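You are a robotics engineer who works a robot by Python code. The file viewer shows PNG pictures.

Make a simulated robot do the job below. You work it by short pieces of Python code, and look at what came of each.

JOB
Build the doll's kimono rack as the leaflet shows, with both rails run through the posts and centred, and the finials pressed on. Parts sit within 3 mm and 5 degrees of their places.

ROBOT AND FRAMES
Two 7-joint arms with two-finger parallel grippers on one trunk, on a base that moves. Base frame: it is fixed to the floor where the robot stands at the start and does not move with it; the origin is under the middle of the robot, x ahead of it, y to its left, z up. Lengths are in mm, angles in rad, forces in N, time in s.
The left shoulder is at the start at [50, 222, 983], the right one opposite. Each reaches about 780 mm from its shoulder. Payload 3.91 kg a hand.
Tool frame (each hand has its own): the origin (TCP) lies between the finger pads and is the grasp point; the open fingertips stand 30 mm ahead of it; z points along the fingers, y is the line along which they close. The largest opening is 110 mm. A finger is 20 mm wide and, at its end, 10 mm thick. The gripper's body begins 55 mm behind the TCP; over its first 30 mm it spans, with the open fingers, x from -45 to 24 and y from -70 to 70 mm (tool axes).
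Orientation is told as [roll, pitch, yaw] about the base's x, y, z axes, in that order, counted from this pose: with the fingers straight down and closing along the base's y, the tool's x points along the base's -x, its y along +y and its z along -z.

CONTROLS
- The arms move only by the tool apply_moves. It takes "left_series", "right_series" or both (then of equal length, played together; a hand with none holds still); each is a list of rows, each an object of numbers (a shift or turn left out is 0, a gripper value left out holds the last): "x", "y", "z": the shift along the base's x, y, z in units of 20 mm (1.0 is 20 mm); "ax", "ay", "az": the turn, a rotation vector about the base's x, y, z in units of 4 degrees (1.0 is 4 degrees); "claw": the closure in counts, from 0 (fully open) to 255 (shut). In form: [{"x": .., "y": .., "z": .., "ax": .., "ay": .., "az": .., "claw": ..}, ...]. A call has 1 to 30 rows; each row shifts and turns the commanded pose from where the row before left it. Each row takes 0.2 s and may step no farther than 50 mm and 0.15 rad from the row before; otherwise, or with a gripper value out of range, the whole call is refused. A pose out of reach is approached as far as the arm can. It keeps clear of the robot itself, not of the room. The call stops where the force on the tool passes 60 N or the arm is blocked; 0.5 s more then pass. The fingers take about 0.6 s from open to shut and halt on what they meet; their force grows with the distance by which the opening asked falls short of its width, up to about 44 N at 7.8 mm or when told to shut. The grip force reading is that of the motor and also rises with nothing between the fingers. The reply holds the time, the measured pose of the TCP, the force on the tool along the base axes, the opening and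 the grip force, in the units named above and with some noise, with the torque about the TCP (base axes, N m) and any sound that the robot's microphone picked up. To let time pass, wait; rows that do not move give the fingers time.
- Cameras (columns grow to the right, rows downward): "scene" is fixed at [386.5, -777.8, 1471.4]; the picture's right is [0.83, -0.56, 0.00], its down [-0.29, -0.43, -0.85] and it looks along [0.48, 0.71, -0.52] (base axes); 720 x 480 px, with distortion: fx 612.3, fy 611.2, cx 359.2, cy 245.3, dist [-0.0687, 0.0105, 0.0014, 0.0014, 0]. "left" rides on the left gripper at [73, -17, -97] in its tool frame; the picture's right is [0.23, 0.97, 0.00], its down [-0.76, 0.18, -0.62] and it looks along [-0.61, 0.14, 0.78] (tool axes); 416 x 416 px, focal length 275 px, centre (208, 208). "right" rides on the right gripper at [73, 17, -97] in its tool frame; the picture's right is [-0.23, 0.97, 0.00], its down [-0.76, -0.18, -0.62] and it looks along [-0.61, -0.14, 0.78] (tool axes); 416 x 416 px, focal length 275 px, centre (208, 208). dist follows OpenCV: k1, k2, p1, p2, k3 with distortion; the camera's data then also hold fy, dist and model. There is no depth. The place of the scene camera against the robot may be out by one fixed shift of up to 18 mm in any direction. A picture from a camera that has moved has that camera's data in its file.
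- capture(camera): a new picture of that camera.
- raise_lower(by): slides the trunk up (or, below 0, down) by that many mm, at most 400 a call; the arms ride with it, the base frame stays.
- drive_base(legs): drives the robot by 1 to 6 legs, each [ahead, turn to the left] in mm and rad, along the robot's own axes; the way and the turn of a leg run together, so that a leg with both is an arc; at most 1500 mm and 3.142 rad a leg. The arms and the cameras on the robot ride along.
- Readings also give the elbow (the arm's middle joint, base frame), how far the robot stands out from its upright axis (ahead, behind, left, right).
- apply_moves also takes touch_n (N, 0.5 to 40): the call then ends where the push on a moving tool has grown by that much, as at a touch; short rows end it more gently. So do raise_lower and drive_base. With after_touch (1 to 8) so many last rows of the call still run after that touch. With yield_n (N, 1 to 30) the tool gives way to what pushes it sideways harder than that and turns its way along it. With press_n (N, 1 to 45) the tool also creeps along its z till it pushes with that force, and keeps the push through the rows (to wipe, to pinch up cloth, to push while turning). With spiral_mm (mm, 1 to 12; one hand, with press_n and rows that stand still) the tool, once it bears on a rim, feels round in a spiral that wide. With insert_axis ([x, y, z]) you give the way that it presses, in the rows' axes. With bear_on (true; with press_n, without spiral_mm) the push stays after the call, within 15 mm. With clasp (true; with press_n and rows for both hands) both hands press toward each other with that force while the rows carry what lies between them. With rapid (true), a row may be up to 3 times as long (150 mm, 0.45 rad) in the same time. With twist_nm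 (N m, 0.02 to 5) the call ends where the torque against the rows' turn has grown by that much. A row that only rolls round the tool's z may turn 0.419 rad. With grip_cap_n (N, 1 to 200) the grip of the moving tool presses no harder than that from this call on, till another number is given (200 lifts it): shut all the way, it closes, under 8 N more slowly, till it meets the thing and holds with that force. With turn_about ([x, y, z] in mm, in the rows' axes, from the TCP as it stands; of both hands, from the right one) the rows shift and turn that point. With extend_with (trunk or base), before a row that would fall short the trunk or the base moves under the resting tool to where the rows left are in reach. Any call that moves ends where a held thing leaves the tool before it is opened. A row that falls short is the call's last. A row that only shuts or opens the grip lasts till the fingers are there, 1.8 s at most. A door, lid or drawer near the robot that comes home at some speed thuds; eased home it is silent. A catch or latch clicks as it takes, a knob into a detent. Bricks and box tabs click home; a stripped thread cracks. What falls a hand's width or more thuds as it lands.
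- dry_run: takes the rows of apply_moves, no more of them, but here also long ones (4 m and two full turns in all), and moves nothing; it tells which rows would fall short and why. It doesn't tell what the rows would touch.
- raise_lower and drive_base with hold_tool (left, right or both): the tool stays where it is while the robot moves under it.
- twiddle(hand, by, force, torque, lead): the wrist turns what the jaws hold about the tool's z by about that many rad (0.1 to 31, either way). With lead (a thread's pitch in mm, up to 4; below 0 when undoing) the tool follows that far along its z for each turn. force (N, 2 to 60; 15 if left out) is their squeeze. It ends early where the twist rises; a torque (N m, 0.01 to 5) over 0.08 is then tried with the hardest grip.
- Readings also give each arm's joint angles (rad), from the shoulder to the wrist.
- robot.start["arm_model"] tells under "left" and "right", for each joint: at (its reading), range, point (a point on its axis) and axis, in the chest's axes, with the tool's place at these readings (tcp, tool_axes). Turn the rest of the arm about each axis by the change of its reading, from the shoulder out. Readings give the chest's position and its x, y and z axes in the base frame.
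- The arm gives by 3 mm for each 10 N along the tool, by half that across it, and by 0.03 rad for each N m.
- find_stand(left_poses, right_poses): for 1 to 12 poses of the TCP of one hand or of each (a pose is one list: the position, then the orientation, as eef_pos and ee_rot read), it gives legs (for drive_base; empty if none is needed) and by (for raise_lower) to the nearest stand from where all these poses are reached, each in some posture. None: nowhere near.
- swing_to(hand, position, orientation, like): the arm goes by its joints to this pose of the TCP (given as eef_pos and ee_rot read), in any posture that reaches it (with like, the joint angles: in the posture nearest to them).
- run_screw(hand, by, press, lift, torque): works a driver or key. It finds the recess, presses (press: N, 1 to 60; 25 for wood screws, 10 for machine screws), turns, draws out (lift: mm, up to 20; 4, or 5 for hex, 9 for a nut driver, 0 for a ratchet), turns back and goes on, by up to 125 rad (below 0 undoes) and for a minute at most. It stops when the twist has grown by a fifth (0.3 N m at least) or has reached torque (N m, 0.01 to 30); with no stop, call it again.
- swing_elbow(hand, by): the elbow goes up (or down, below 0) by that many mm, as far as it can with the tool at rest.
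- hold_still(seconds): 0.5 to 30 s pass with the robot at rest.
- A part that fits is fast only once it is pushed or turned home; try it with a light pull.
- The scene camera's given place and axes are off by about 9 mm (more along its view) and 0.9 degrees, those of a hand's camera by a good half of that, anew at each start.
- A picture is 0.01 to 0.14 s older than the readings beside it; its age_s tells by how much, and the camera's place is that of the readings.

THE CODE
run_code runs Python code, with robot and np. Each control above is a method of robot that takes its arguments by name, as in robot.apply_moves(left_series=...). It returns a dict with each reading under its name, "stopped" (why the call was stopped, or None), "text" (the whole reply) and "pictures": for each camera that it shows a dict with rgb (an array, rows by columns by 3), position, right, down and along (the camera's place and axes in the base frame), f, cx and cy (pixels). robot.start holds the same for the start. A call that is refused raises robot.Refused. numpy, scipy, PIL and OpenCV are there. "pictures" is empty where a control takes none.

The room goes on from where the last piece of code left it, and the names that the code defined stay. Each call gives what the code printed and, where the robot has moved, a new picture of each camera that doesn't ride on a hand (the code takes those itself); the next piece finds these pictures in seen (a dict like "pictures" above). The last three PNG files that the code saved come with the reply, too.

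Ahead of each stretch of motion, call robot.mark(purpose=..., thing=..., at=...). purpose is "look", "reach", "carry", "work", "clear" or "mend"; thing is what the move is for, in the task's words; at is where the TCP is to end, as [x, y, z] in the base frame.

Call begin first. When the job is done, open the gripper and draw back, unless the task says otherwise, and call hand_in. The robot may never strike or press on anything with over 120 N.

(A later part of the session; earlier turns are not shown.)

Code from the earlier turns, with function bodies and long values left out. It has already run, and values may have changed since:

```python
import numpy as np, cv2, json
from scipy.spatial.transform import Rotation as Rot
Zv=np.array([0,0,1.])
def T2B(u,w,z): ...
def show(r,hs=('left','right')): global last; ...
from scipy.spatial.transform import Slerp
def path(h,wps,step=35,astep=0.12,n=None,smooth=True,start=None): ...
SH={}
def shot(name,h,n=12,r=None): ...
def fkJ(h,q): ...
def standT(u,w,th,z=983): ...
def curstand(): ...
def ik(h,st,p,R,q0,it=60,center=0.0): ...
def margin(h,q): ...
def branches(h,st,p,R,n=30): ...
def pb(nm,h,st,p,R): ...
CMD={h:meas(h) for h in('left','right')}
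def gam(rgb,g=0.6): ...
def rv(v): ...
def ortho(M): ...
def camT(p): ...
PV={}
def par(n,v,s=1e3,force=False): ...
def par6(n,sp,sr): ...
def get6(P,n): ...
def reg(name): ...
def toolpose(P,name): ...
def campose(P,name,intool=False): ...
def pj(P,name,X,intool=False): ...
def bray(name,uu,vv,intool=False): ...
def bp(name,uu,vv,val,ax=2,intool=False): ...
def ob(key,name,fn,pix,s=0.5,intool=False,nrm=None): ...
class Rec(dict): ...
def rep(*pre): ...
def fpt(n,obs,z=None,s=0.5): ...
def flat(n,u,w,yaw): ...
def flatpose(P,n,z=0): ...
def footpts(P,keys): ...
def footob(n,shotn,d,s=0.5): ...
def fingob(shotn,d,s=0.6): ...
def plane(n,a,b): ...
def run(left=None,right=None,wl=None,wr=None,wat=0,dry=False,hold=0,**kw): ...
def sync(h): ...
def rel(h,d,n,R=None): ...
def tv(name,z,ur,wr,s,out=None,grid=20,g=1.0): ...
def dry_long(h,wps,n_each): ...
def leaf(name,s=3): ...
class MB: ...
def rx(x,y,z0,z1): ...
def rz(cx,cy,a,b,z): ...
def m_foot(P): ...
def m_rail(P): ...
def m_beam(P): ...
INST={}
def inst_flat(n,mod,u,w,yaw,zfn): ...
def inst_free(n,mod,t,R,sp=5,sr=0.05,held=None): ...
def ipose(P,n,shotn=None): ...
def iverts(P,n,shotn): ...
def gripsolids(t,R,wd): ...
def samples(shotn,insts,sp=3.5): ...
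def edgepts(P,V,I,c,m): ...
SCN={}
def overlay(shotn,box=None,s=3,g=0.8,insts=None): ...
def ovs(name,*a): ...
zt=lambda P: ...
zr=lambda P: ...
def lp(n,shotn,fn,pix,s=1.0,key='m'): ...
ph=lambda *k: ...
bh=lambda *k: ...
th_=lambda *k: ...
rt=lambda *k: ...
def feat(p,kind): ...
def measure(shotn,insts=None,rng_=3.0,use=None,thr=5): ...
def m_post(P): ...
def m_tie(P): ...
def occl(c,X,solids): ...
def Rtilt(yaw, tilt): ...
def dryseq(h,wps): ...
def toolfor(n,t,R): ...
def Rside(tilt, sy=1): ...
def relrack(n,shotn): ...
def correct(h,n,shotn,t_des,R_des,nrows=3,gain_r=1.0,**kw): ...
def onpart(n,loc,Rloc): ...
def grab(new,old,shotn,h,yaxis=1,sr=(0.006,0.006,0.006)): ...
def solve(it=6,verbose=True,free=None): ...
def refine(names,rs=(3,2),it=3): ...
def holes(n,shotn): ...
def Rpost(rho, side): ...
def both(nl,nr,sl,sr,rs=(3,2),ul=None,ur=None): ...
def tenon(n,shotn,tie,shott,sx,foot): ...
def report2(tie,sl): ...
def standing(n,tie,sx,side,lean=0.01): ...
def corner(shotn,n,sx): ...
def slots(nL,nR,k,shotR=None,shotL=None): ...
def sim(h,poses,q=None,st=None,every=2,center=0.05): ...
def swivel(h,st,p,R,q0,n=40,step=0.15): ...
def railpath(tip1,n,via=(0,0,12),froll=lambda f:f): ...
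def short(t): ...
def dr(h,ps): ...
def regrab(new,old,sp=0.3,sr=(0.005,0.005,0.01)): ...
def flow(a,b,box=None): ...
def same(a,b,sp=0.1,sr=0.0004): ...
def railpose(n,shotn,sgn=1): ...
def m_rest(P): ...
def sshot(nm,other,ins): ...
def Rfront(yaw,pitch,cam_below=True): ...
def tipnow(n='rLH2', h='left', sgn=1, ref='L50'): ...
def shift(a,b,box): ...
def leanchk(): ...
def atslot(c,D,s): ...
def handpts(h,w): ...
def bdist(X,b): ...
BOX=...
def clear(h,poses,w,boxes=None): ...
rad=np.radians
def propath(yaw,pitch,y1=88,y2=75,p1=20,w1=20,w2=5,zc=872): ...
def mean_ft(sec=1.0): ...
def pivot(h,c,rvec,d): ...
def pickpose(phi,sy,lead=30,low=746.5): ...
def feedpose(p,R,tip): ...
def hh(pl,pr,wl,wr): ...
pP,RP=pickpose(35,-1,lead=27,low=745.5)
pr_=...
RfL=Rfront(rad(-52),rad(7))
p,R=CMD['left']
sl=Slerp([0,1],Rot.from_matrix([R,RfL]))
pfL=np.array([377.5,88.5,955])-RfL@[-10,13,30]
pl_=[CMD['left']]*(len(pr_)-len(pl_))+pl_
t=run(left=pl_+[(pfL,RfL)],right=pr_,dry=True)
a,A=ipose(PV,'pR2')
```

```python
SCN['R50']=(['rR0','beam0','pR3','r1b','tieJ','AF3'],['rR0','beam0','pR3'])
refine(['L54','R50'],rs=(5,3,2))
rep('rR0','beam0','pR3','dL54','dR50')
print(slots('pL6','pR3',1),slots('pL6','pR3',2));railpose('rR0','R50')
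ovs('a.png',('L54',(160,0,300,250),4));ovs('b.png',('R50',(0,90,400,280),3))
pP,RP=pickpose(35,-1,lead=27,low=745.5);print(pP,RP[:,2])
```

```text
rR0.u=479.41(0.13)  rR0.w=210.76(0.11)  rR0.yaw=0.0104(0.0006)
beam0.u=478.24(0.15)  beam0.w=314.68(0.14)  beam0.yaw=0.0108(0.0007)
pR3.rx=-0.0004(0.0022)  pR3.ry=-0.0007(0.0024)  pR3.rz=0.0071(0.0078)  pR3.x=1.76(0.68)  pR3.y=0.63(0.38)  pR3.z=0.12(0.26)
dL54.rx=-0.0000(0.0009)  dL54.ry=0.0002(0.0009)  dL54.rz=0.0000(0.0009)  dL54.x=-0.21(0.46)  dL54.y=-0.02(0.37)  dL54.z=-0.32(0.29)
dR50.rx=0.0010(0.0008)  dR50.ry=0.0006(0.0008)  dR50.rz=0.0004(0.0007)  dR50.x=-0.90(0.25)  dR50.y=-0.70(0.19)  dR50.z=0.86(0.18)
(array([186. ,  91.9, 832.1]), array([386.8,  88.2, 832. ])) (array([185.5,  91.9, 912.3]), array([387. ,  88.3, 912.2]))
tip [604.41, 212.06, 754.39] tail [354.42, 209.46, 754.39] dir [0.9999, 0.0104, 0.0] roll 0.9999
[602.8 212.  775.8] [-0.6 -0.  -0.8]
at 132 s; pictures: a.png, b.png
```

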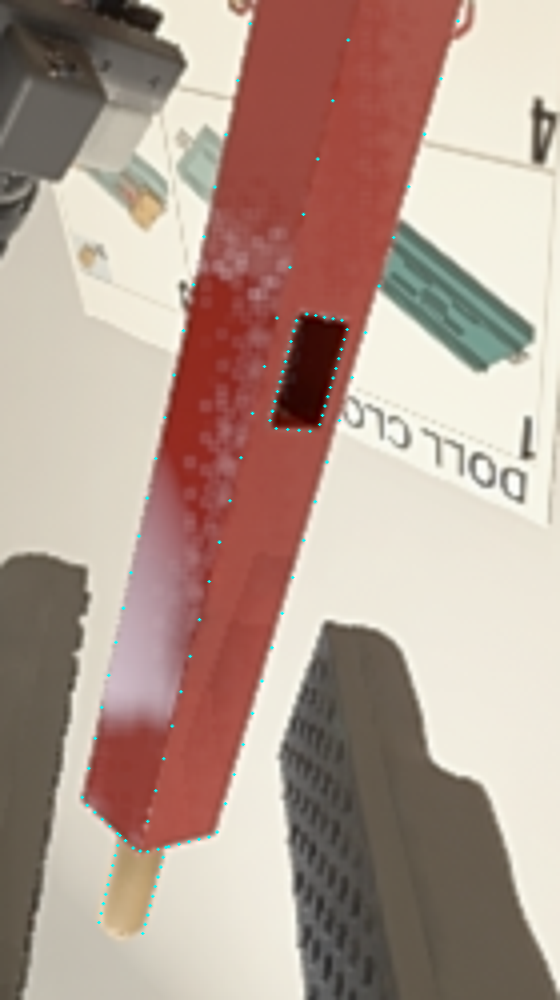

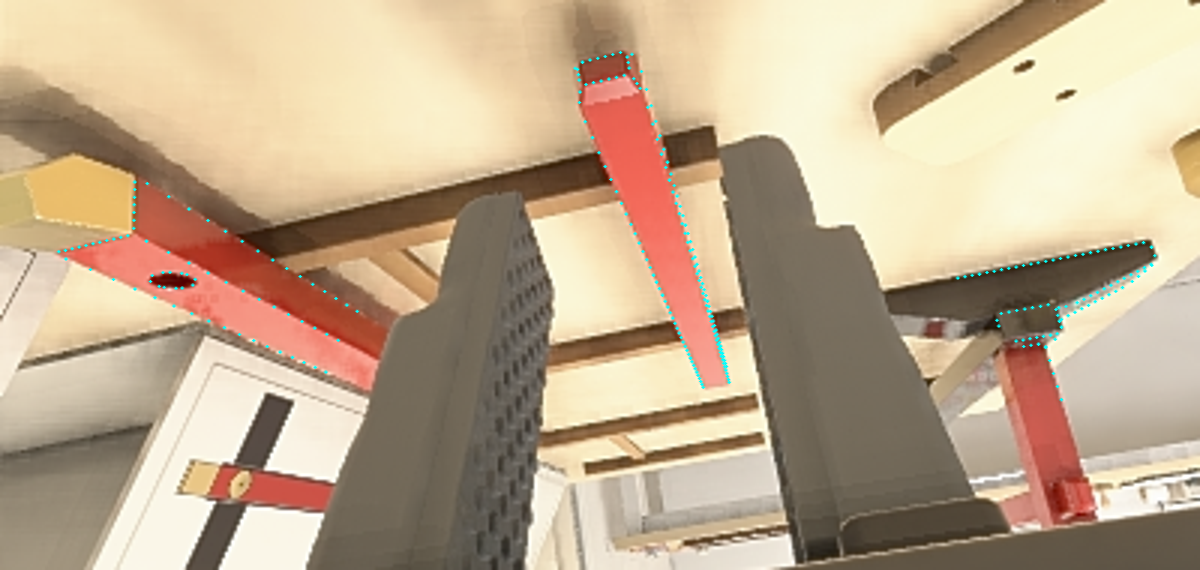

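```python
sync('left');sync('right')
RL=CMD['left'][1];pfL=np.array([378.5,88.6,955])-RL@[-10,13.4,30];print(pfL)
pr_=path('right',[(pP,RP)],n=5);pl_=path('left',[(pfL,RL)],n=5)
robot.mark(purpose='reach',thing='upper rail',at=T2B(*pP).tolist())
r=run(left=pl_,right=pr_,wr=24)
both('L55','R51',['pR3'],['rR0','beam0'],rs=(4,3,2))
t,R=toolpose(PV,'R51');a,A=ipose(PV,'rR0');print('rail axis in tool',R.T@(a+98*A[:,0]-t),R.T@A[:,0],np.round(R.T@A[:,1],4).tolist());corner('R51','rR0',1)
t,R=toolpose(PV,'L55');print('prop corner',t+R@[-10,13.4,30],slots('pL6','pR3',2)[1])
ovs('a.png',('L55',(160,0,300,250),3),('R51',(140,100,300,290),3))
```

```text
[362.4  59.  948.5]
t 132.9 stopped: None
left T [360.   58.8 947.8] z [0.784, 0.61, -0.115] y [-0.614, 0.789, -0.0] F [-0.1 -0.1  0.1] Tq [0.0, 0.0, 0.01] w 26.8 g 0.1 
   elbow [   5.5 -260.2  935.7] q [-0.298, 0.543, -0.597, 2.327, 0.583, -0.316, -0.33]
right T [601.5 211.5 773.9] z [-0.574, -0.006, -0.819] y [0.011, -1.0, 0.0] F [-0.1  0.5  0.2] Tq [0.0, 0.01, 0.01] w 23.6 g 0.1 
   elbow [ 798.     1.9 1105.8] q [1.204, 0.801, -1.908, 1.225, -0.829, 0.792, 1.501]
  * left joints allow a turn about the tool's z of [5.061, -1.571]
  * right joints allow a turn about the tool's z of [1.92, -4.538]
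   err left [-2.4 -0.2 -0.7] [ 1.3 -0.2 -3.1]
   err right [-1.4 -0.6 -1.9] [-0.   0.1  0.8]
{'erR0@R51': 1.6}
rail axis in tool [-7.7 -0.8 30.5] [ 0.8  0.  -0.6] [0.0011, -1.0, 0.0005]
leading corner from the tail 28.64 side -0.85 z 1.71 low corner z 744.6
prop corner [376.9  89.  954.6] [387.1  88.3 912.2]
at 133 s; pictures: scene, a.png
```

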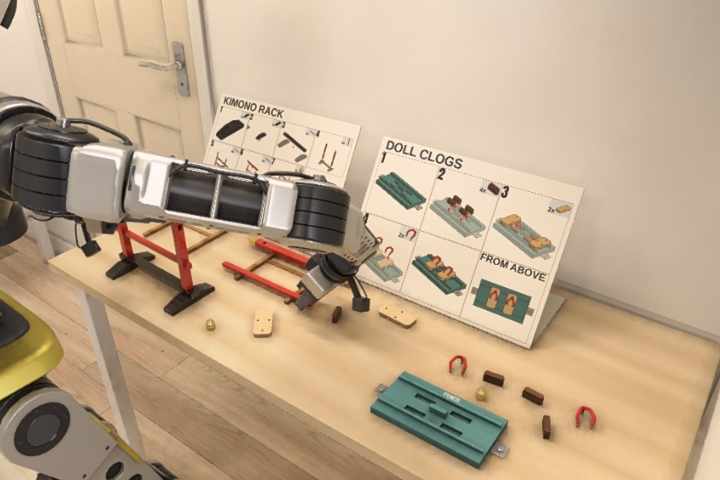

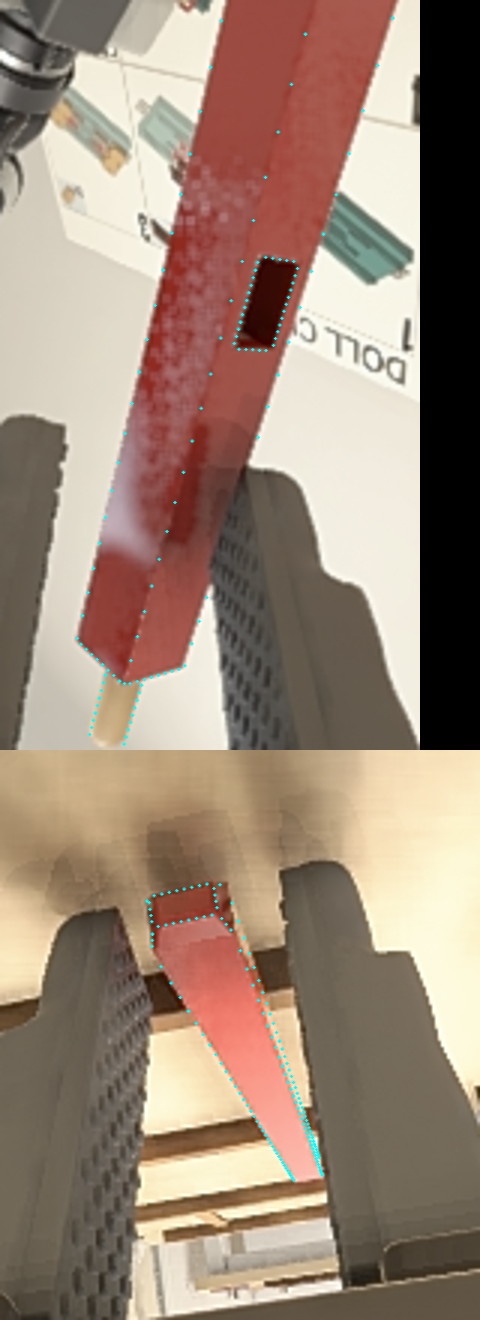

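```python
sync('right');sync('left');p,R=CMD['right']
r=robot.apply_moves(right_series=[{'claw':255}]);show(r,('right',))
shot('R52','right');reg('R52')
grab('rRH','rR0','R52','right');SCN['R52']=(['rRH','beam0'],None);refine(['R52'],rs=(4,3,2));railpose('rRH','R52');rep('rRH')
robot.mark(purpose='carry',thing='upper rail',at=T2B(652,62,912).tolist())
q,Q=CMD['left']
r=run(right=path('right',[(p+[3,0,28],R)],n=3),left=path('left',[(q+[1.9,0,0],Q)],n=3,smooth=False))
regrab('rRH2','rRH',sp=0.3,sr=(0.004,0.02,0.004))
both('L56','R53',['pR3'],['rRH2','beam0'],rs=None)
sshot('S8','R53',['rRH2','beam0'])
ovs('a.png',('R53',(140,100,300,290),4));ovs('b.png',('S8',(200,225,370,325),7))
```

```text
t 133.5 stopped: None
right T [601.7 211.6 773.9] z [-0.572, -0.004, -0.82] y [0.011, -1.0, -0.003] F [ 0.7 -0.6  0.3] Tq [-0.01, -0.03, 0.01] w 10.6 g 43.6 
   elbow [ 797.9    0.2 1103.6] q [1.208, 0.803, -1.911, 1.23, -0.836, 0.785, 1.506]
  * left_mean force [0.15, -0.16, 0.31]
  * right_mean force [-0.05, 0.17, -0.2]
  * right joints allow a turn about the tool's z of [1.92, -4.538]
tip [604.64, 212.05, 754.66] tail [354.65, 209.82, 754.38] dir [1.0, 0.0089, 0.0011] roll 1.0
rRH.rx=-0.0003(0.0050)  rRH.ry=0.0008(0.0055)  rRH.rz=0.0025(0.0039)  rRH.x=0.96(0.29)  rRH.y=-0.10(0.11)  rRH.z=-0.35(0.53)
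t 134.5 stopped: None
left T [362.8  58.9 948.8] z [0.782, 0.613, -0.116] y [-0.617, 0.787, 0.001] F [ 0.6 -0.7 -0.5] Tq [0.0, 0.0, 0.0] w 26.8 g 0.1 
   elbow [  10.4 -259.5  937.4] q [-0.298, 0.536, -0.6, 2.325, 0.578, -0.319, -0.332]
right T [603.8 212.2 803. ] z [-0.57, -0.004, -0.821] y [0.011, -1.0, -0.003] F [-0.1 -0.3 -0.2] Tq [-0.01, -0.04, 0.0] w 10.6 g 44.3 
   elbow [ 810.4   -2.  1125.6] q [1.278, 0.853, -1.927, 1.312, -0.862, 0.806, 1.566]
  * left joints allow a turn about the tool's z of [5.061, -1.571]
  * right joints allow a turn about the tool's z of [1.745, -4.712]
   err left [0.9 0.1 1. ] [0.1 1.4 3.9]
   err right [-0.6  0.7  1.1] [ 3.3 -4.  -0.3]
at 134 s; pictures: scene, a.png, b.png
```

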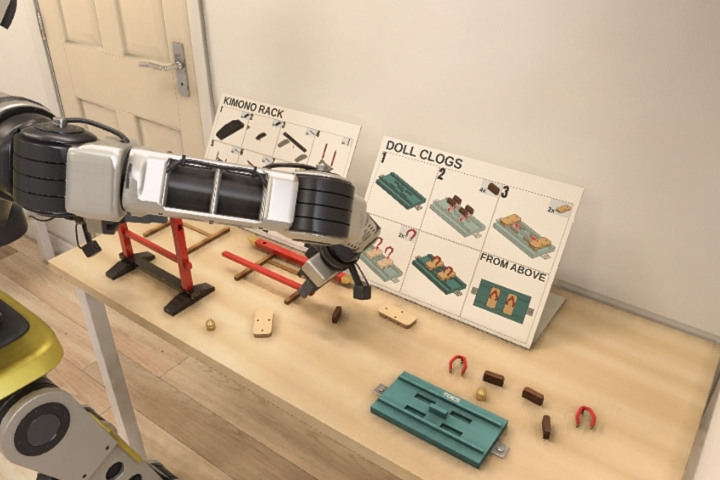

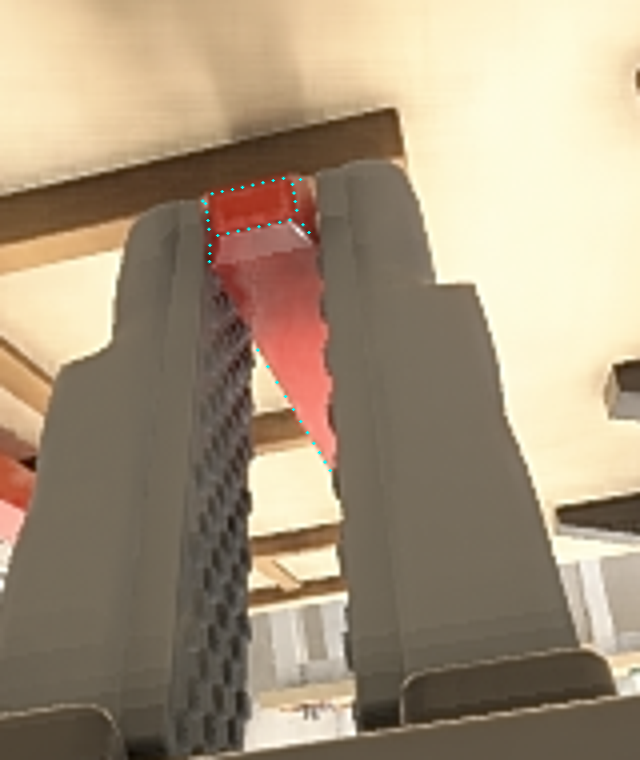

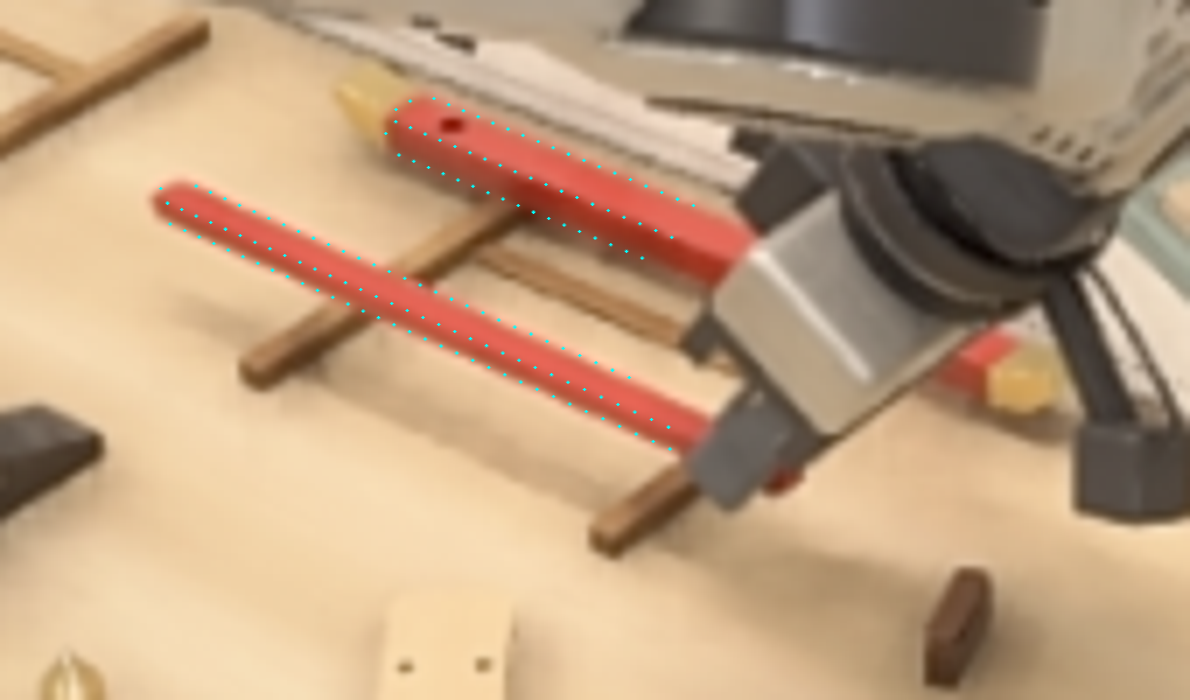

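```python
measure('S7',['rR0','beam0','pR3'],rng_=2,use=['rR0'])
refine(['L56','R53','S8'],rs=(3,2));rep('rRH2');t,Rr=railpose('rRH2','R53')
s1,s2=slots('pL6','pR3',2);print(s1,s2)
ax2=(s2-s1);ax2[2]=0;ax2/=np.linalg.norm(ax2);print(ax2)
# rail x points to +u (tail); after the roll about +u by 90 deg
Rr2=np.stack([ax2,Zv*0+[0,0,1],np.cross(ax2,[0,0,1])],1);print(Rr2,np.round(Rr.T@(rv([-np.pi/2,0,0])@Rr2),3).tolist())
def carry(tipu,n=14,dz=0.8):
    p,R=CMD['right'];a,A=INST['rRH2'][1](PV);c0=p+R@a;tip1=s2+ax2*(tipu-s2[0])+[0,0,dz];c1=tip1+125*ax2
    fs=np.cumsum([0.6]+[1]*(n-2)+[0.5]);fs/=fs[-1];sl=Slerp([0,1],Rot.from_matrix([R@A,Rr2]));out=[]
    for f in fs:
        c=c0+(c1-c0)*np.array([1-(1-f)**2,f,1-(1-f)**1.4])+np.array([8,0,0])*np.sin(np.pi*f)
        out.append(toolfor('rRH2',c,sl(f).as_matrix()))
    return out
ps=carry(414);clear('right',ps,12)
fin=toolfor('rRH2',s2+ax2*(182+125-s2[0]),Rr2);ps2=path('right',[fin],n=12,smooth=False,start=ps[-1]);print(ps[-1][0],fin[0]);print(dr('right',ps+ps2));clear('right',ps2,12);hh([CMD['left']],ps2,27,12)
sim('right',ps+ps2,every=3)
```

```text
rRH2.rx=-0.0004(0.0034)  rRH2.ry=0.0012(0.0029)  rRH2.rz=-0.0008(0.0028)  rRH2.x=0.06(0.16)  rRH2.y=-0.06(0.10)  rRH2.z=-0.00(0.26)
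tip [607.86, 212.16, 781.82] tail [357.87, 209.53, 780.67] dir [0.9999, 0.0105, 0.0046] roll 0.9999
[185.5  91.9 912.3] [387.1  88.3 912.3]
[ 1. -0.  0.]
[[ 1.  0. -0.]
 [-0.  0. -1.]
 [ 0.  1.  0.]] [[1.0, 0.01, -0.013], [-0.01, 1.0, 0.002], [0.013, -0.001, 1.0]]

[660.2  63.2 912.9] [428.3  67.3 912.1]
ok
fing-postR 10.7@12
hand-hand [218, 199, 180, 161, 143, 124, 105, 87, 69, 52, 35, 18]
1 [611. 204. 810.] [1.29, 0.92, -1.93, 1.42, -0.91, 0.73, 1.56] 0.0 elbow [ 826.  -18. 1130.]
4 [637. 168. 848.] [1.3, 1.24, -1.95, 1.81, -1.12, 0.38, 1.49] 0.0 elbow [ 875.  -97. 1154.]
7 [655. 133. 879.] [0.78, 1.49, -1.51, 2.03, -0.62, 0.08, 0.63] 0.0 elbow [ 893. -171. 1160.]
10 [662.  99. 901.] [-1.08, 1.5, 0.16, 2.11, 1.15, 0.39, -1.49] 0.0 elbow [ 895. -211. 1164.]
13 [661.  68. 913.] [-0.92, 1.33, -0.11, 2.06, 0.93, 0.72, -1.66] 0.0 elbow [ 886. -249. 1131.]
16 [622.  64. 913.] [-0.75, 1.18, -0.25, 2.1, 0.87, 0.62, -1.77] 0.0 elbow [ 870. -271. 1091.]
19 [564.  65. 913.] [-0.63, 0.97, -0.36, 2.18, 0.85, 0.42, -1.92] 0.0 elbow [ 839. -290. 1039.]
22 [506.  66. 912.] [-0.56, 0.72, -0.42, 2.21, 0.82, 0.22, -2.08] 0.0 elbow [ 788. -308.  987.]
25 [448.  67. 912.] [-0.53, 0.47, -0.48, 2.19, 0.75, 0.07, -2.21] 0.0 elbow [ 722. -323.  948.]
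26 [428.  67. 912.] [-0.52, 0.38, -0.51, 2.18, 0.72, 0.03, -2.24] 0.0 elbow [ 699. -326.  939.]
at 134 s; pictures: scene
```

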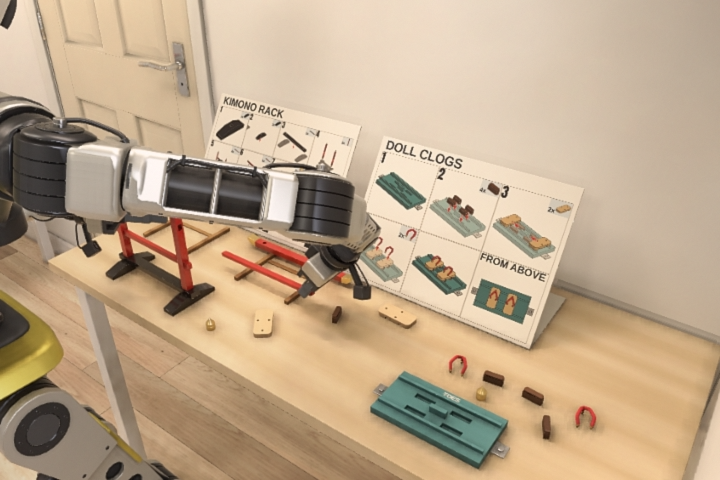

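```python
robot.mark(purpose='carry',thing='upper rail',at=T2B(*ps[-1][0]).tolist())
r=run(right=ps,hold=1)
regrab('rRH3','rRH2',sp=0.3,sr=(0.004,0.004,0.005))
both('L57','R54',['pR3','rRH3'],['rRH3','pR3','pL6','r1b'],rs=None);same('L56','L57')
ovs('a.png',('L57',None,2.5));ovs('b.png',('R54',None,2.5))
```

```text
t 139.4 stopped: None
right T [660.4  63.9 913.6] z [-0.55, 0.835, 0.009] y [-0.001, 0.01, -1.0] F [-0.3  0.4  0.3] Tq [-0.01, -0.02, -0.01] w 10.6 g 43.7 
   elbow [ 701.  -372.3  968.9] q [-0.717, 0.335, 0.403, 2.035, -0.909, 0.787, -0.206]
  * right joints allow a turn about the tool's z of [4.712, -2.967]
   err right [0.2 0.7 0.7] [  8.9   1.9 -10.9]
at 139 s; pictures: scene, a.png, b.png
```

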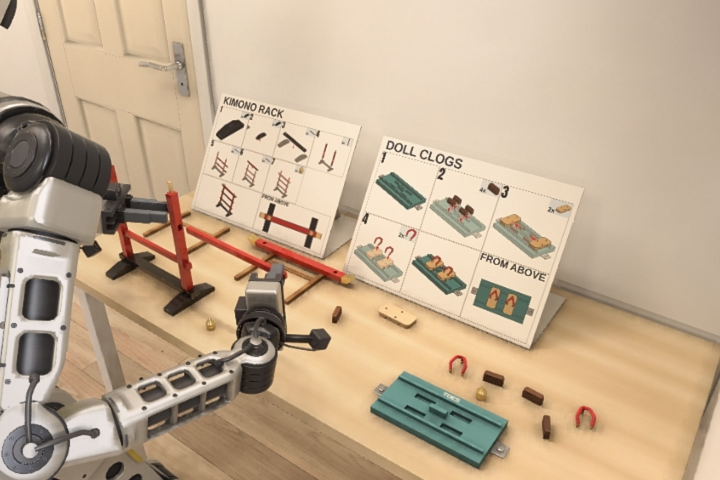

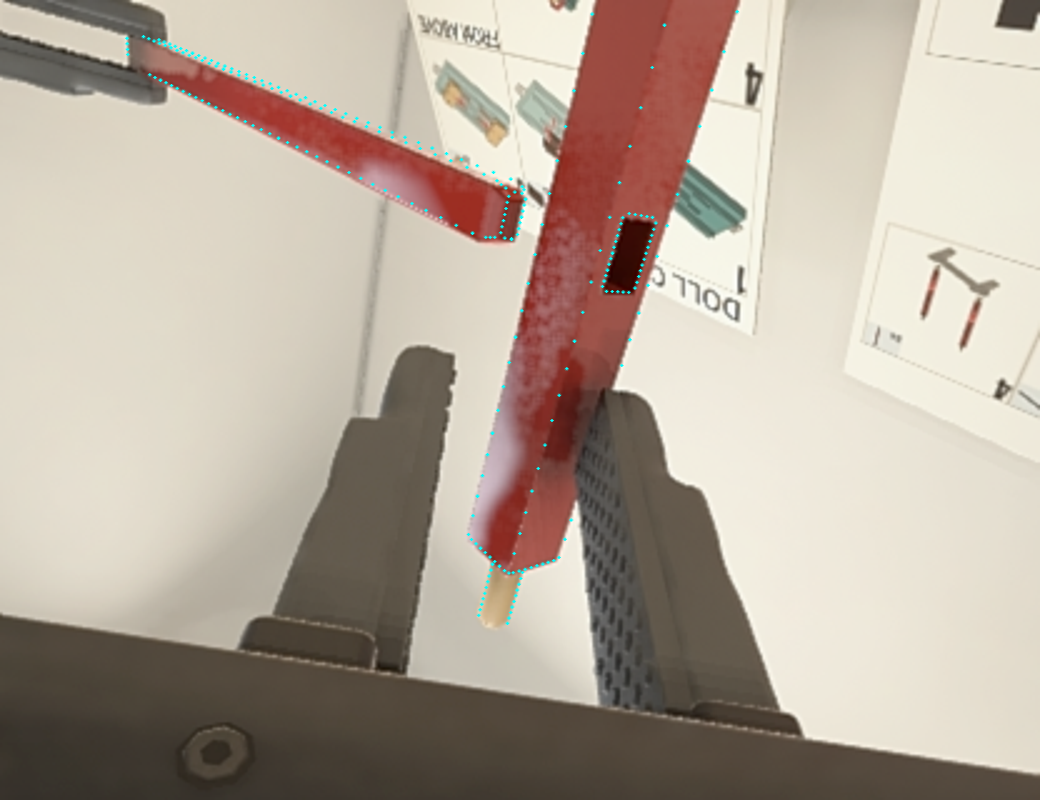

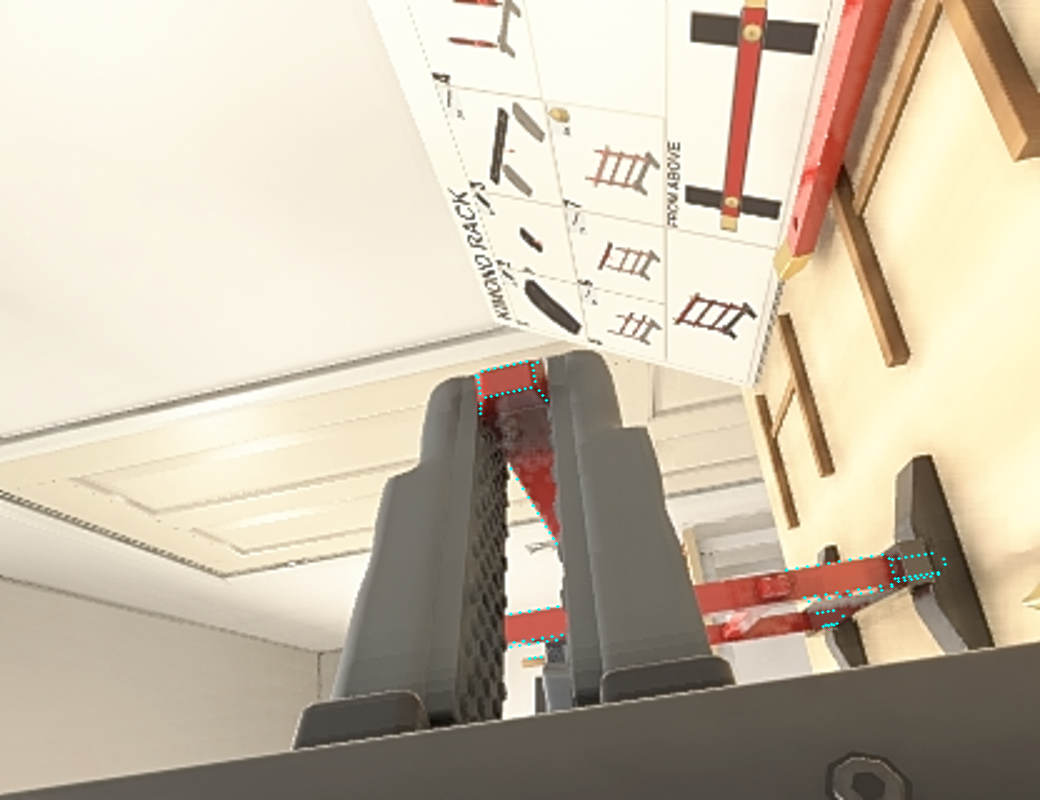

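```python
sshot('S9','R54',['rRH3','pR3','r1b'])
SCN['R54']=(['rRH3','pR3'],None);SCN['S9']=(['rRH3','pR3','r1b'],['rRH3','pR3'])
refine(['L57','R54','S9'],rs=(5,3,2));rep('rRH3','dR54','dL57');t,Rr=railpose('rRH3','R54',-1)
s1,s2=slots('pL6','pR3',2);print(s1,s2);print('at slot',atslot(t,Rr,[395]))
ovs('a.png',('L57',(130,40,290,150),6),('S9',(150,170,300,290),6))
```

```text
{'erRH3@R54': 1.6}
rRH3.rx=0.0001(0.0034)  rRH3.ry=-0.0009(0.0013)  rRH3.rz=0.0007(0.0025)  rRH3.x=-0.07(0.15)  rRH3.y=-0.03(0.09)  rRH3.z=-0.04(0.23)
dR54.rx=0.0001(0.0008)  dR54.ry=0.0002(0.0007)  dR54.rz=-0.0001(0.0007)  dR54.x=-0.04(0.33)  dR54.y=0.25(0.26)  dR54.z=0.45(0.24)
dL57.rx=0.0000(0.0006)  dL57.ry=0.0007(0.0006)  dL57.rz=0.0001(0.0006)  dL57.x=-0.35(0.22)  dL57.y=-0.20(0.20)  dL57.z=-0.51(0.18)
tip [414.55, 90.45, 915.42] tail [664.46, 83.79, 914.65] dir [0.9996, -0.0266, -0.0031] roll -0.0077
[185.5  91.9 912.3] [386.8  88.2 912.5]
at slot [395.   91.  915.5]
at 139 s; pictures: a.png
```

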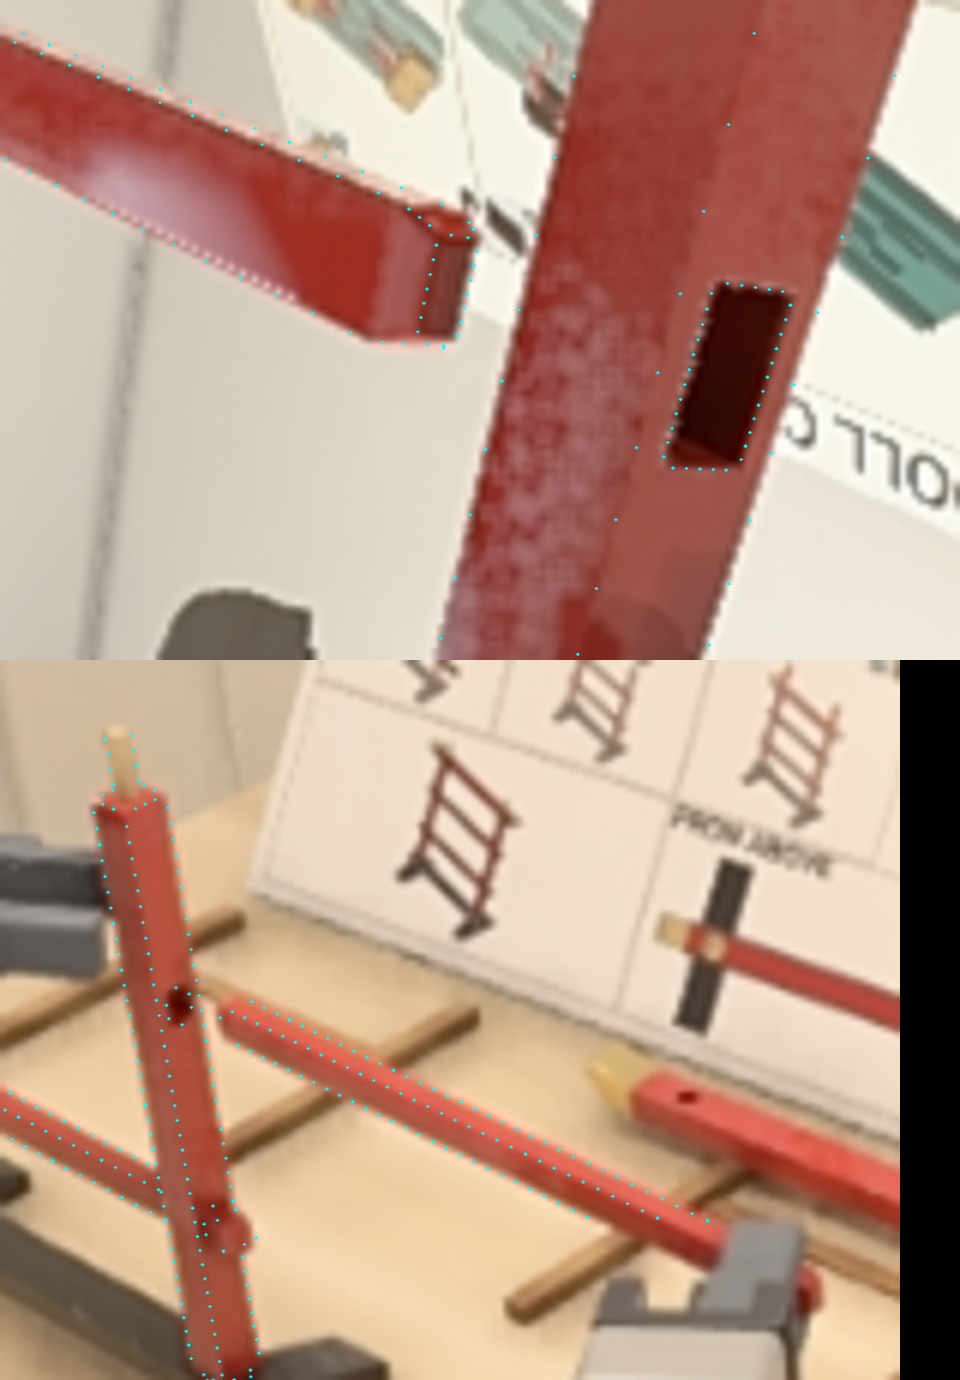

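```python
def railfix(n,shotn,h,tip,dirv,sgn=-1,roll=0):
    # tool pose (as measured) that puts the rail's tip at tip and its x axis along dirv
    t,Rr=ipose(PV,n,shotn);dirv=np.array(dirv,float)/np.linalg.norm(dirv)
    Q=rv(np.cross(Rr[:,0],dirv)+roll*dirv);t0=t+sgn*125*Rr[:,0];m,Mm=SH[shotn]['tool']
    return np.array(tip,float)+Q@(m-t0),Q@Mm
ax2=np.array([1,-0.0175,0.])
sync('right');tg=railfix('rRH3','R54','right',[398.5,88.0,912.7],ax2,roll=-0.005)
print(tg[0]-CMD['right'][0],Rot.from_matrix(tg[1]@CMD['right'][1].T).as_rotvec()*1000)
robot.mark(purpose='carry',thing='upper rail',at=T2B(*tg[0]).tolist())
r=run(right=path('right',[tg],n=3,smooth=False),hold=1)
tipnow('rRH3','right',-1,'R54')
both('L58','R55',['pR3','rRH3'],['rRH3','pR3'],rs=None);same('L57','L58');sshot('S10','R55',['rRH3','pR3'])
refine(['L58','R55','S10'],rs=(4,2));t,Rr=railpose('rRH3','R55',-1);print(slots('pL6','pR3',2))
```

```text
[-15.8  -0.2  -1.9] [-5.1 -3.   9.1]
t 140.5 stopped: None
right T [645.4  63.9 913. ] z [-0.566, 0.825, 0.0] y [0.006, 0.004, -1.0] F [ 0.6  0.1 -1.2] Tq [0.0, -0.02, -0.01] w 10.6 g 44.0 
   elbow [ 702.  -376.2  969.1] q [-0.723, 0.339, 0.363, 2.063, -0.941, 0.757, -0.197]
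  * right joints allow a turn about the tool's z of [4.712, -2.967]
   err right [0.8 0.2 1.3] [-1.3 -3.7  9.8]
tip [399.09, 85.75, 913.02] tail [649.08, 83.83, 913.95] dir [1.0, -0.0077, 0.0037]
{'erRH3@R55': 1.6}
tip [398.55, 85.92, 912.78] tail [648.54, 83.98, 913.95] dir [1.0, -0.0078, 0.0047] roll -0.0021
(array([185.6,  91.8, 912.3]), array([386.8,  88.3, 912.6]))
at 141 s; pictures: scene
```

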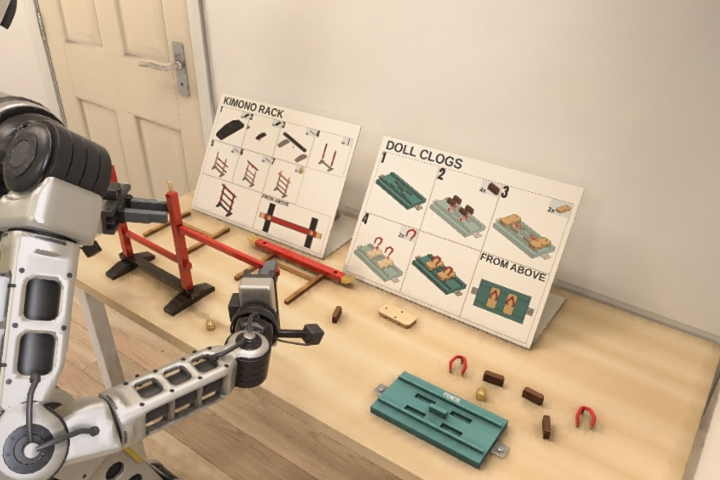

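```python
sync('right');p,R=CMD['right']
robot.mark(purpose='work',thing='upper rail',at=T2B(430,67,912).tolist())
r=run(right=path('right',[(p+[-2,2.2,0],R)],n=1,smooth=False))
c,D=tipnow('rRH3','right',-1,'R55');tip=c-125*D[:,0];e=np.array([0,88.1,912.7])-tip;e[0]=0;print(e)
if np.abs(e).max()<1.3:
    sync('right');p,R=CMD['right']
    ps=path('right',[(p+e*0.8+[-1.5,0,0],R)],n=1,smooth=False);ps+=path('right',[(p+e*0.8+[-24,0.2,0],R)],n=6,smooth=False,start=ps[-1])
    r=run(right=ps,touch_n=3,hold=2);tipnow('rRH3','right',-1,'R55')
    a,A=ipose(PV,'pR3');inst_free('pR4','post',a,A,sp=(0.5,0.7,1.5),sr=(0.01,0.01,0.04));regrab('rRH4','rRH3',sp=0.2,sr=(0.004,0.004,0.006))
    both('L59','R56',['pR4','rRH4'],['rRH4','pR4'],rs=None);same('L58','L59');ovs('a.png',('L59',None,2.5))
```

```text
t 141.0 stopped: None
right T [643.5  67.1 913.8] z [-0.566, 0.825, 0.0] y [0.006, 0.004, -1.0] F [-0.6  0.2  0.2] Tq [-0.02, -0.02, -0.01] w 10.6 g 44.1 
   elbow [ 705.9 -369.9  966.1] q [-0.712, 0.342, 0.356, 2.059, -0.946, 0.749, -0.192]
  * right joints allow a turn about the tool's z of [4.712, -2.967]
   err right [0.1 1.  0.8] [-0. -0.  0.]
tip [396.63, 89.16, 913.58] tail [646.62, 87.22, 914.75] dir [1.0, -0.0078, 0.0047]
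[ 0.  -1.1 -0.9]
t 143.0 stopped: None
right T [619.6  65.7 912.4] z [-0.566, 0.825, 0.0] y [0.005, 0.004, -1.0] F [ 0.8 -0.9 -0.1] Tq [0.01, 0.04, -0.03] w 10.6 g 43.8 
   elbow [ 693.2 -374.3  964.9] q [-0.719, 0.316, 0.291, 2.1, -0.991, 0.696, -0.201]
  * left_mean force [-0.23, 0.18, -0.35]
  * right_mean force [-0.02, 0.14, 0.04]
  * right joints allow a turn about the tool's z of [4.887, -2.618]
   err right [ 0.1 -0.8 -0.7] [-0.6  0.8 -0. ]
tip [372.75, 87.76, 912.37] tail [622.74, 85.81, 913.34] dir [1.0, -0.0078, 0.0039]
at 143 s; pictures: scene, a.png
```

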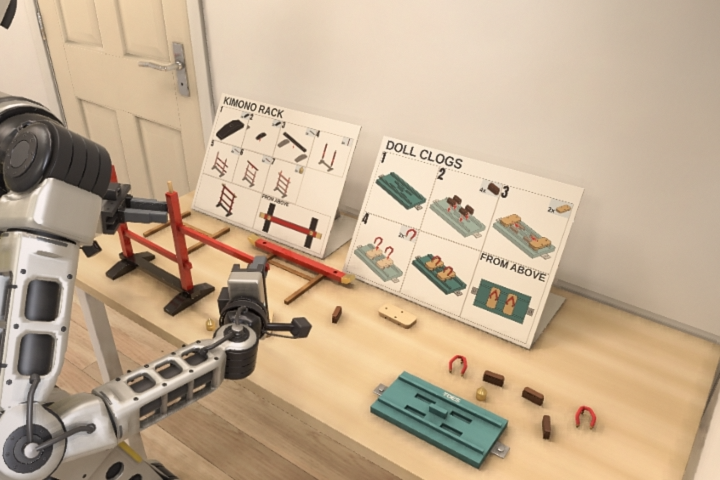

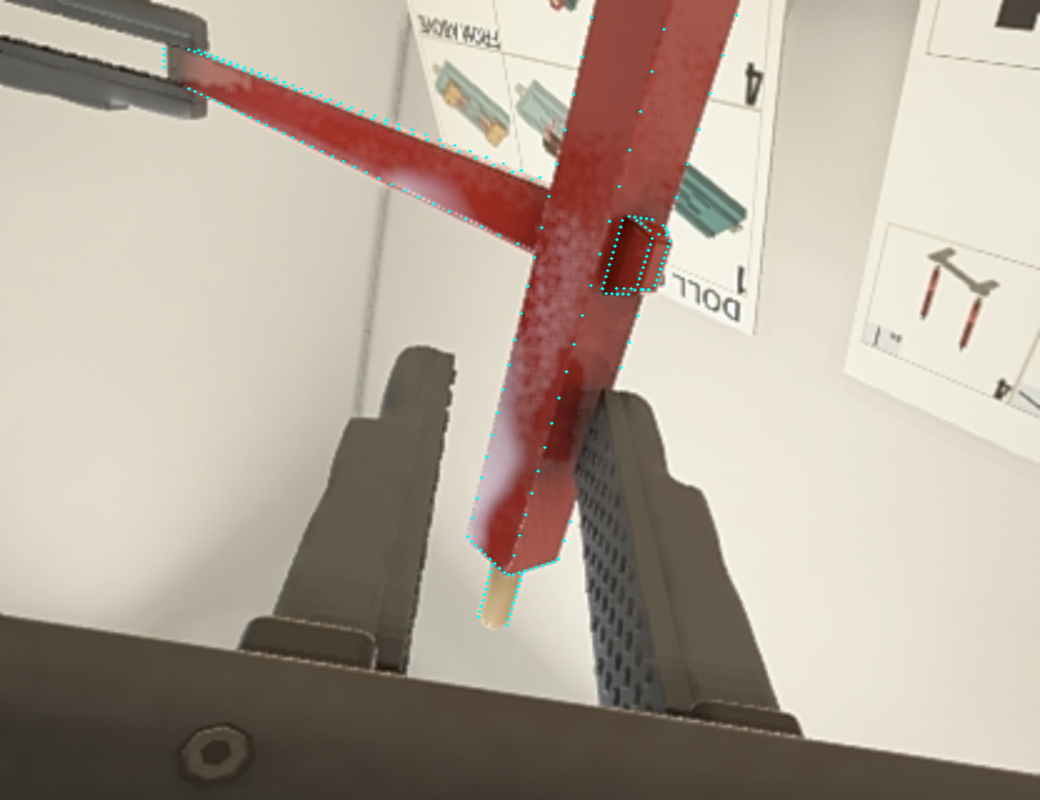

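```python
refine(['L59','R56'],rs=(3,2));railpose('rRH4','R56',-1);print(slots('pL6','pR4',2))
sync('right');tg=railfix('rRH4','R56','right',[206,90.9,913.0],[1,-0.0135,0.0])
ps=path('right',[tg],n=26,smooth=False);print(tg[0],dr('right',ps))
r=run(right=ps,touch_n=4,hold=3)
tipnow('rRH4','right',-1,'R56')
a,A=ipose(PV,'pR4');inst_free('pR5','post',a,A,sp=(0.5,0.7,1.5),sr=(0.01,0.01,0.04));regrab('rRH5','rRH4',sp=0.2,sr=(0.004,0.004,0.006))
both('L60','R57',['pR5','rRH5'],['rRH5','pR5','pL6'],rs=None);same('L59','L60');ovs('a.png',('L60',None,2.5));ovs('b.png',('R57',None,2.5))
```

```text
{'epR4@R56': 1.8}
tip [373.44, 89.88, 912.22] tail [623.41, 86.54, 912.9] dir [0.9999, -0.0134, 0.0027] roll 0.0008
(array([185.6,  91.8, 912.2]), array([386.9,  88.4, 912.7]))
[452.2  66.7 912.5] ok
t 150.5 stopped: None
right T [452.1  68.4 912. ] z [-0.564, 0.826, 0.0] y [0.003, 0.002, -1.0] F [-0.2  0.1 -0.2] Tq [0.02, 0.0, -0.01] w 10.6 g 43.7 
   elbow [ 642.6 -363.   944.3] q [-0.649, 0.173, -0.244, 2.192, -1.435, 0.311, -0.159]
  * left_mean force [-0.28, -0.08, 0.17]
  * right_mean force [-0.18, 0.08, 0.2]
  * right joints allow a turn about the tool's z of [5.76, -2.793]
   err right [-0.1  1.7 -0.5] [-1.2 -1.1 -1.9]
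tip [205.93, 93.1, 912.2] tail [455.9, 89.26, 912.47] dir [0.9999, -0.0154, 0.0011]
at 151 s; pictures: scene, a.png, b.png
```

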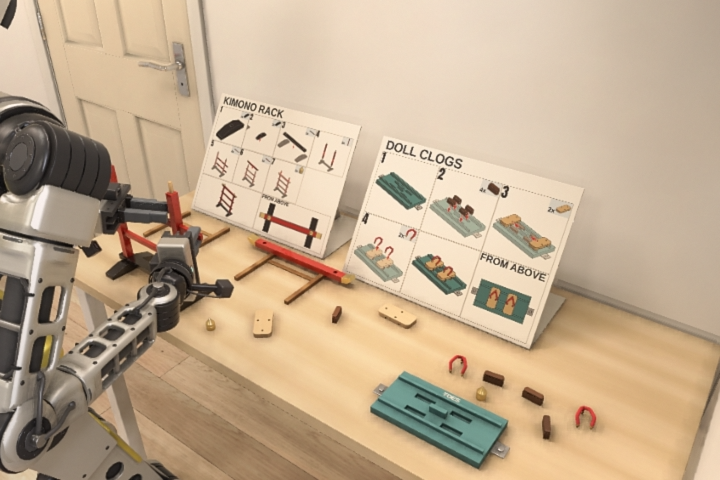

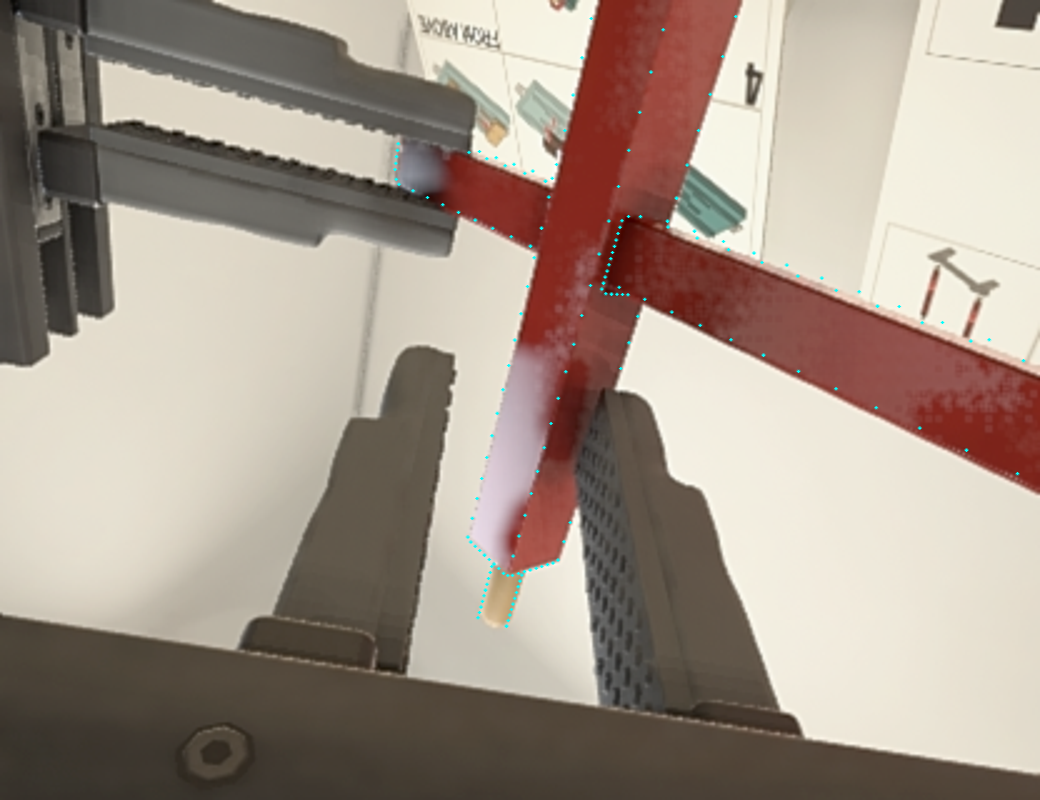

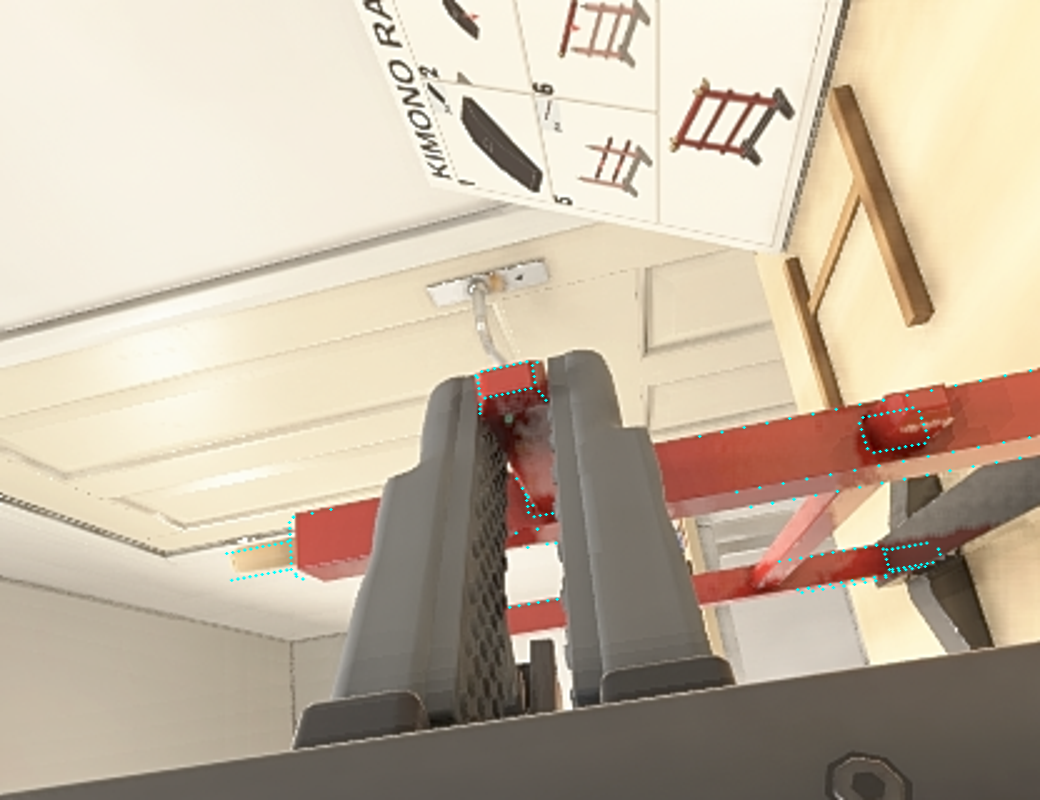

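```python
a,A=ipose(PV,'pL6');inst_free('pL7','post',a,A,sp=(0.7,1.2,0.3),sr=(0.003,0.003,0.04))
SCN['R57']=(['rRH5','pR5','pL7','r1b','tieJ'],['rRH5','pR5','pL7'])
refine(['L60','R57'],rs=(5,3,2));rep('pL7','pR5','rRH5','dR57');t,Rr=railpose('rRH5','R57',-1);print(slots('pL7','pR5',2),atslot(t,Rr,[190]),atslot(t,Rr,[387]))
ovs('b.png',('R57',(80,130,416,280),3.5))
```

```text
{'erRH5@L60': 1.6}
pL7.rx=-0.0010(0.0020)  pL7.ry=0.0001(0.0030)  pL7.rz=-0.0028(0.0382)  pL7.x=-0.19(0.63)  pL7.y=0.05(0.47)  pL7.z=0.10(0.25)
pR5.rx=-0.0057(0.0009)  pR5.ry=0.0006(0.0012)  pR5.rz=0.0293(0.0061)  pR5.x=-0.23(0.27)  pR5.y=-0.30(0.25)  pR5.z=-0.50(0.19)
rRH5.rx=0.0005(0.0033)  rRH5.ry=-0.0053(0.0031)  rRH5.rz=-0.0022(0.0026)  rRH5.x=-0.17(0.11)  rRH5.y=-0.01(0.09)  rRH5.z=0.22(0.15)
dR57.rx=0.0008(0.0008)  dR57.ry=0.0003(0.0008)  dR57.rz=0.0007(0.0009)  dR57.x=0.38(0.26)  dR57.y=-0.10(0.22)  dR57.z=0.53(0.20)
tip [206.08, 90.57, 911.48] tail [456.07, 88.53, 912.14] dir [1.0, -0.0082, 0.0027] roll -0.0021
(array([185.4,  92. , 912.4]), array([386.8,  88.9, 912.2])) [190.   90.7 911.4] [387.   89.1 912. ]
at 151 s; pictures: b.png
```

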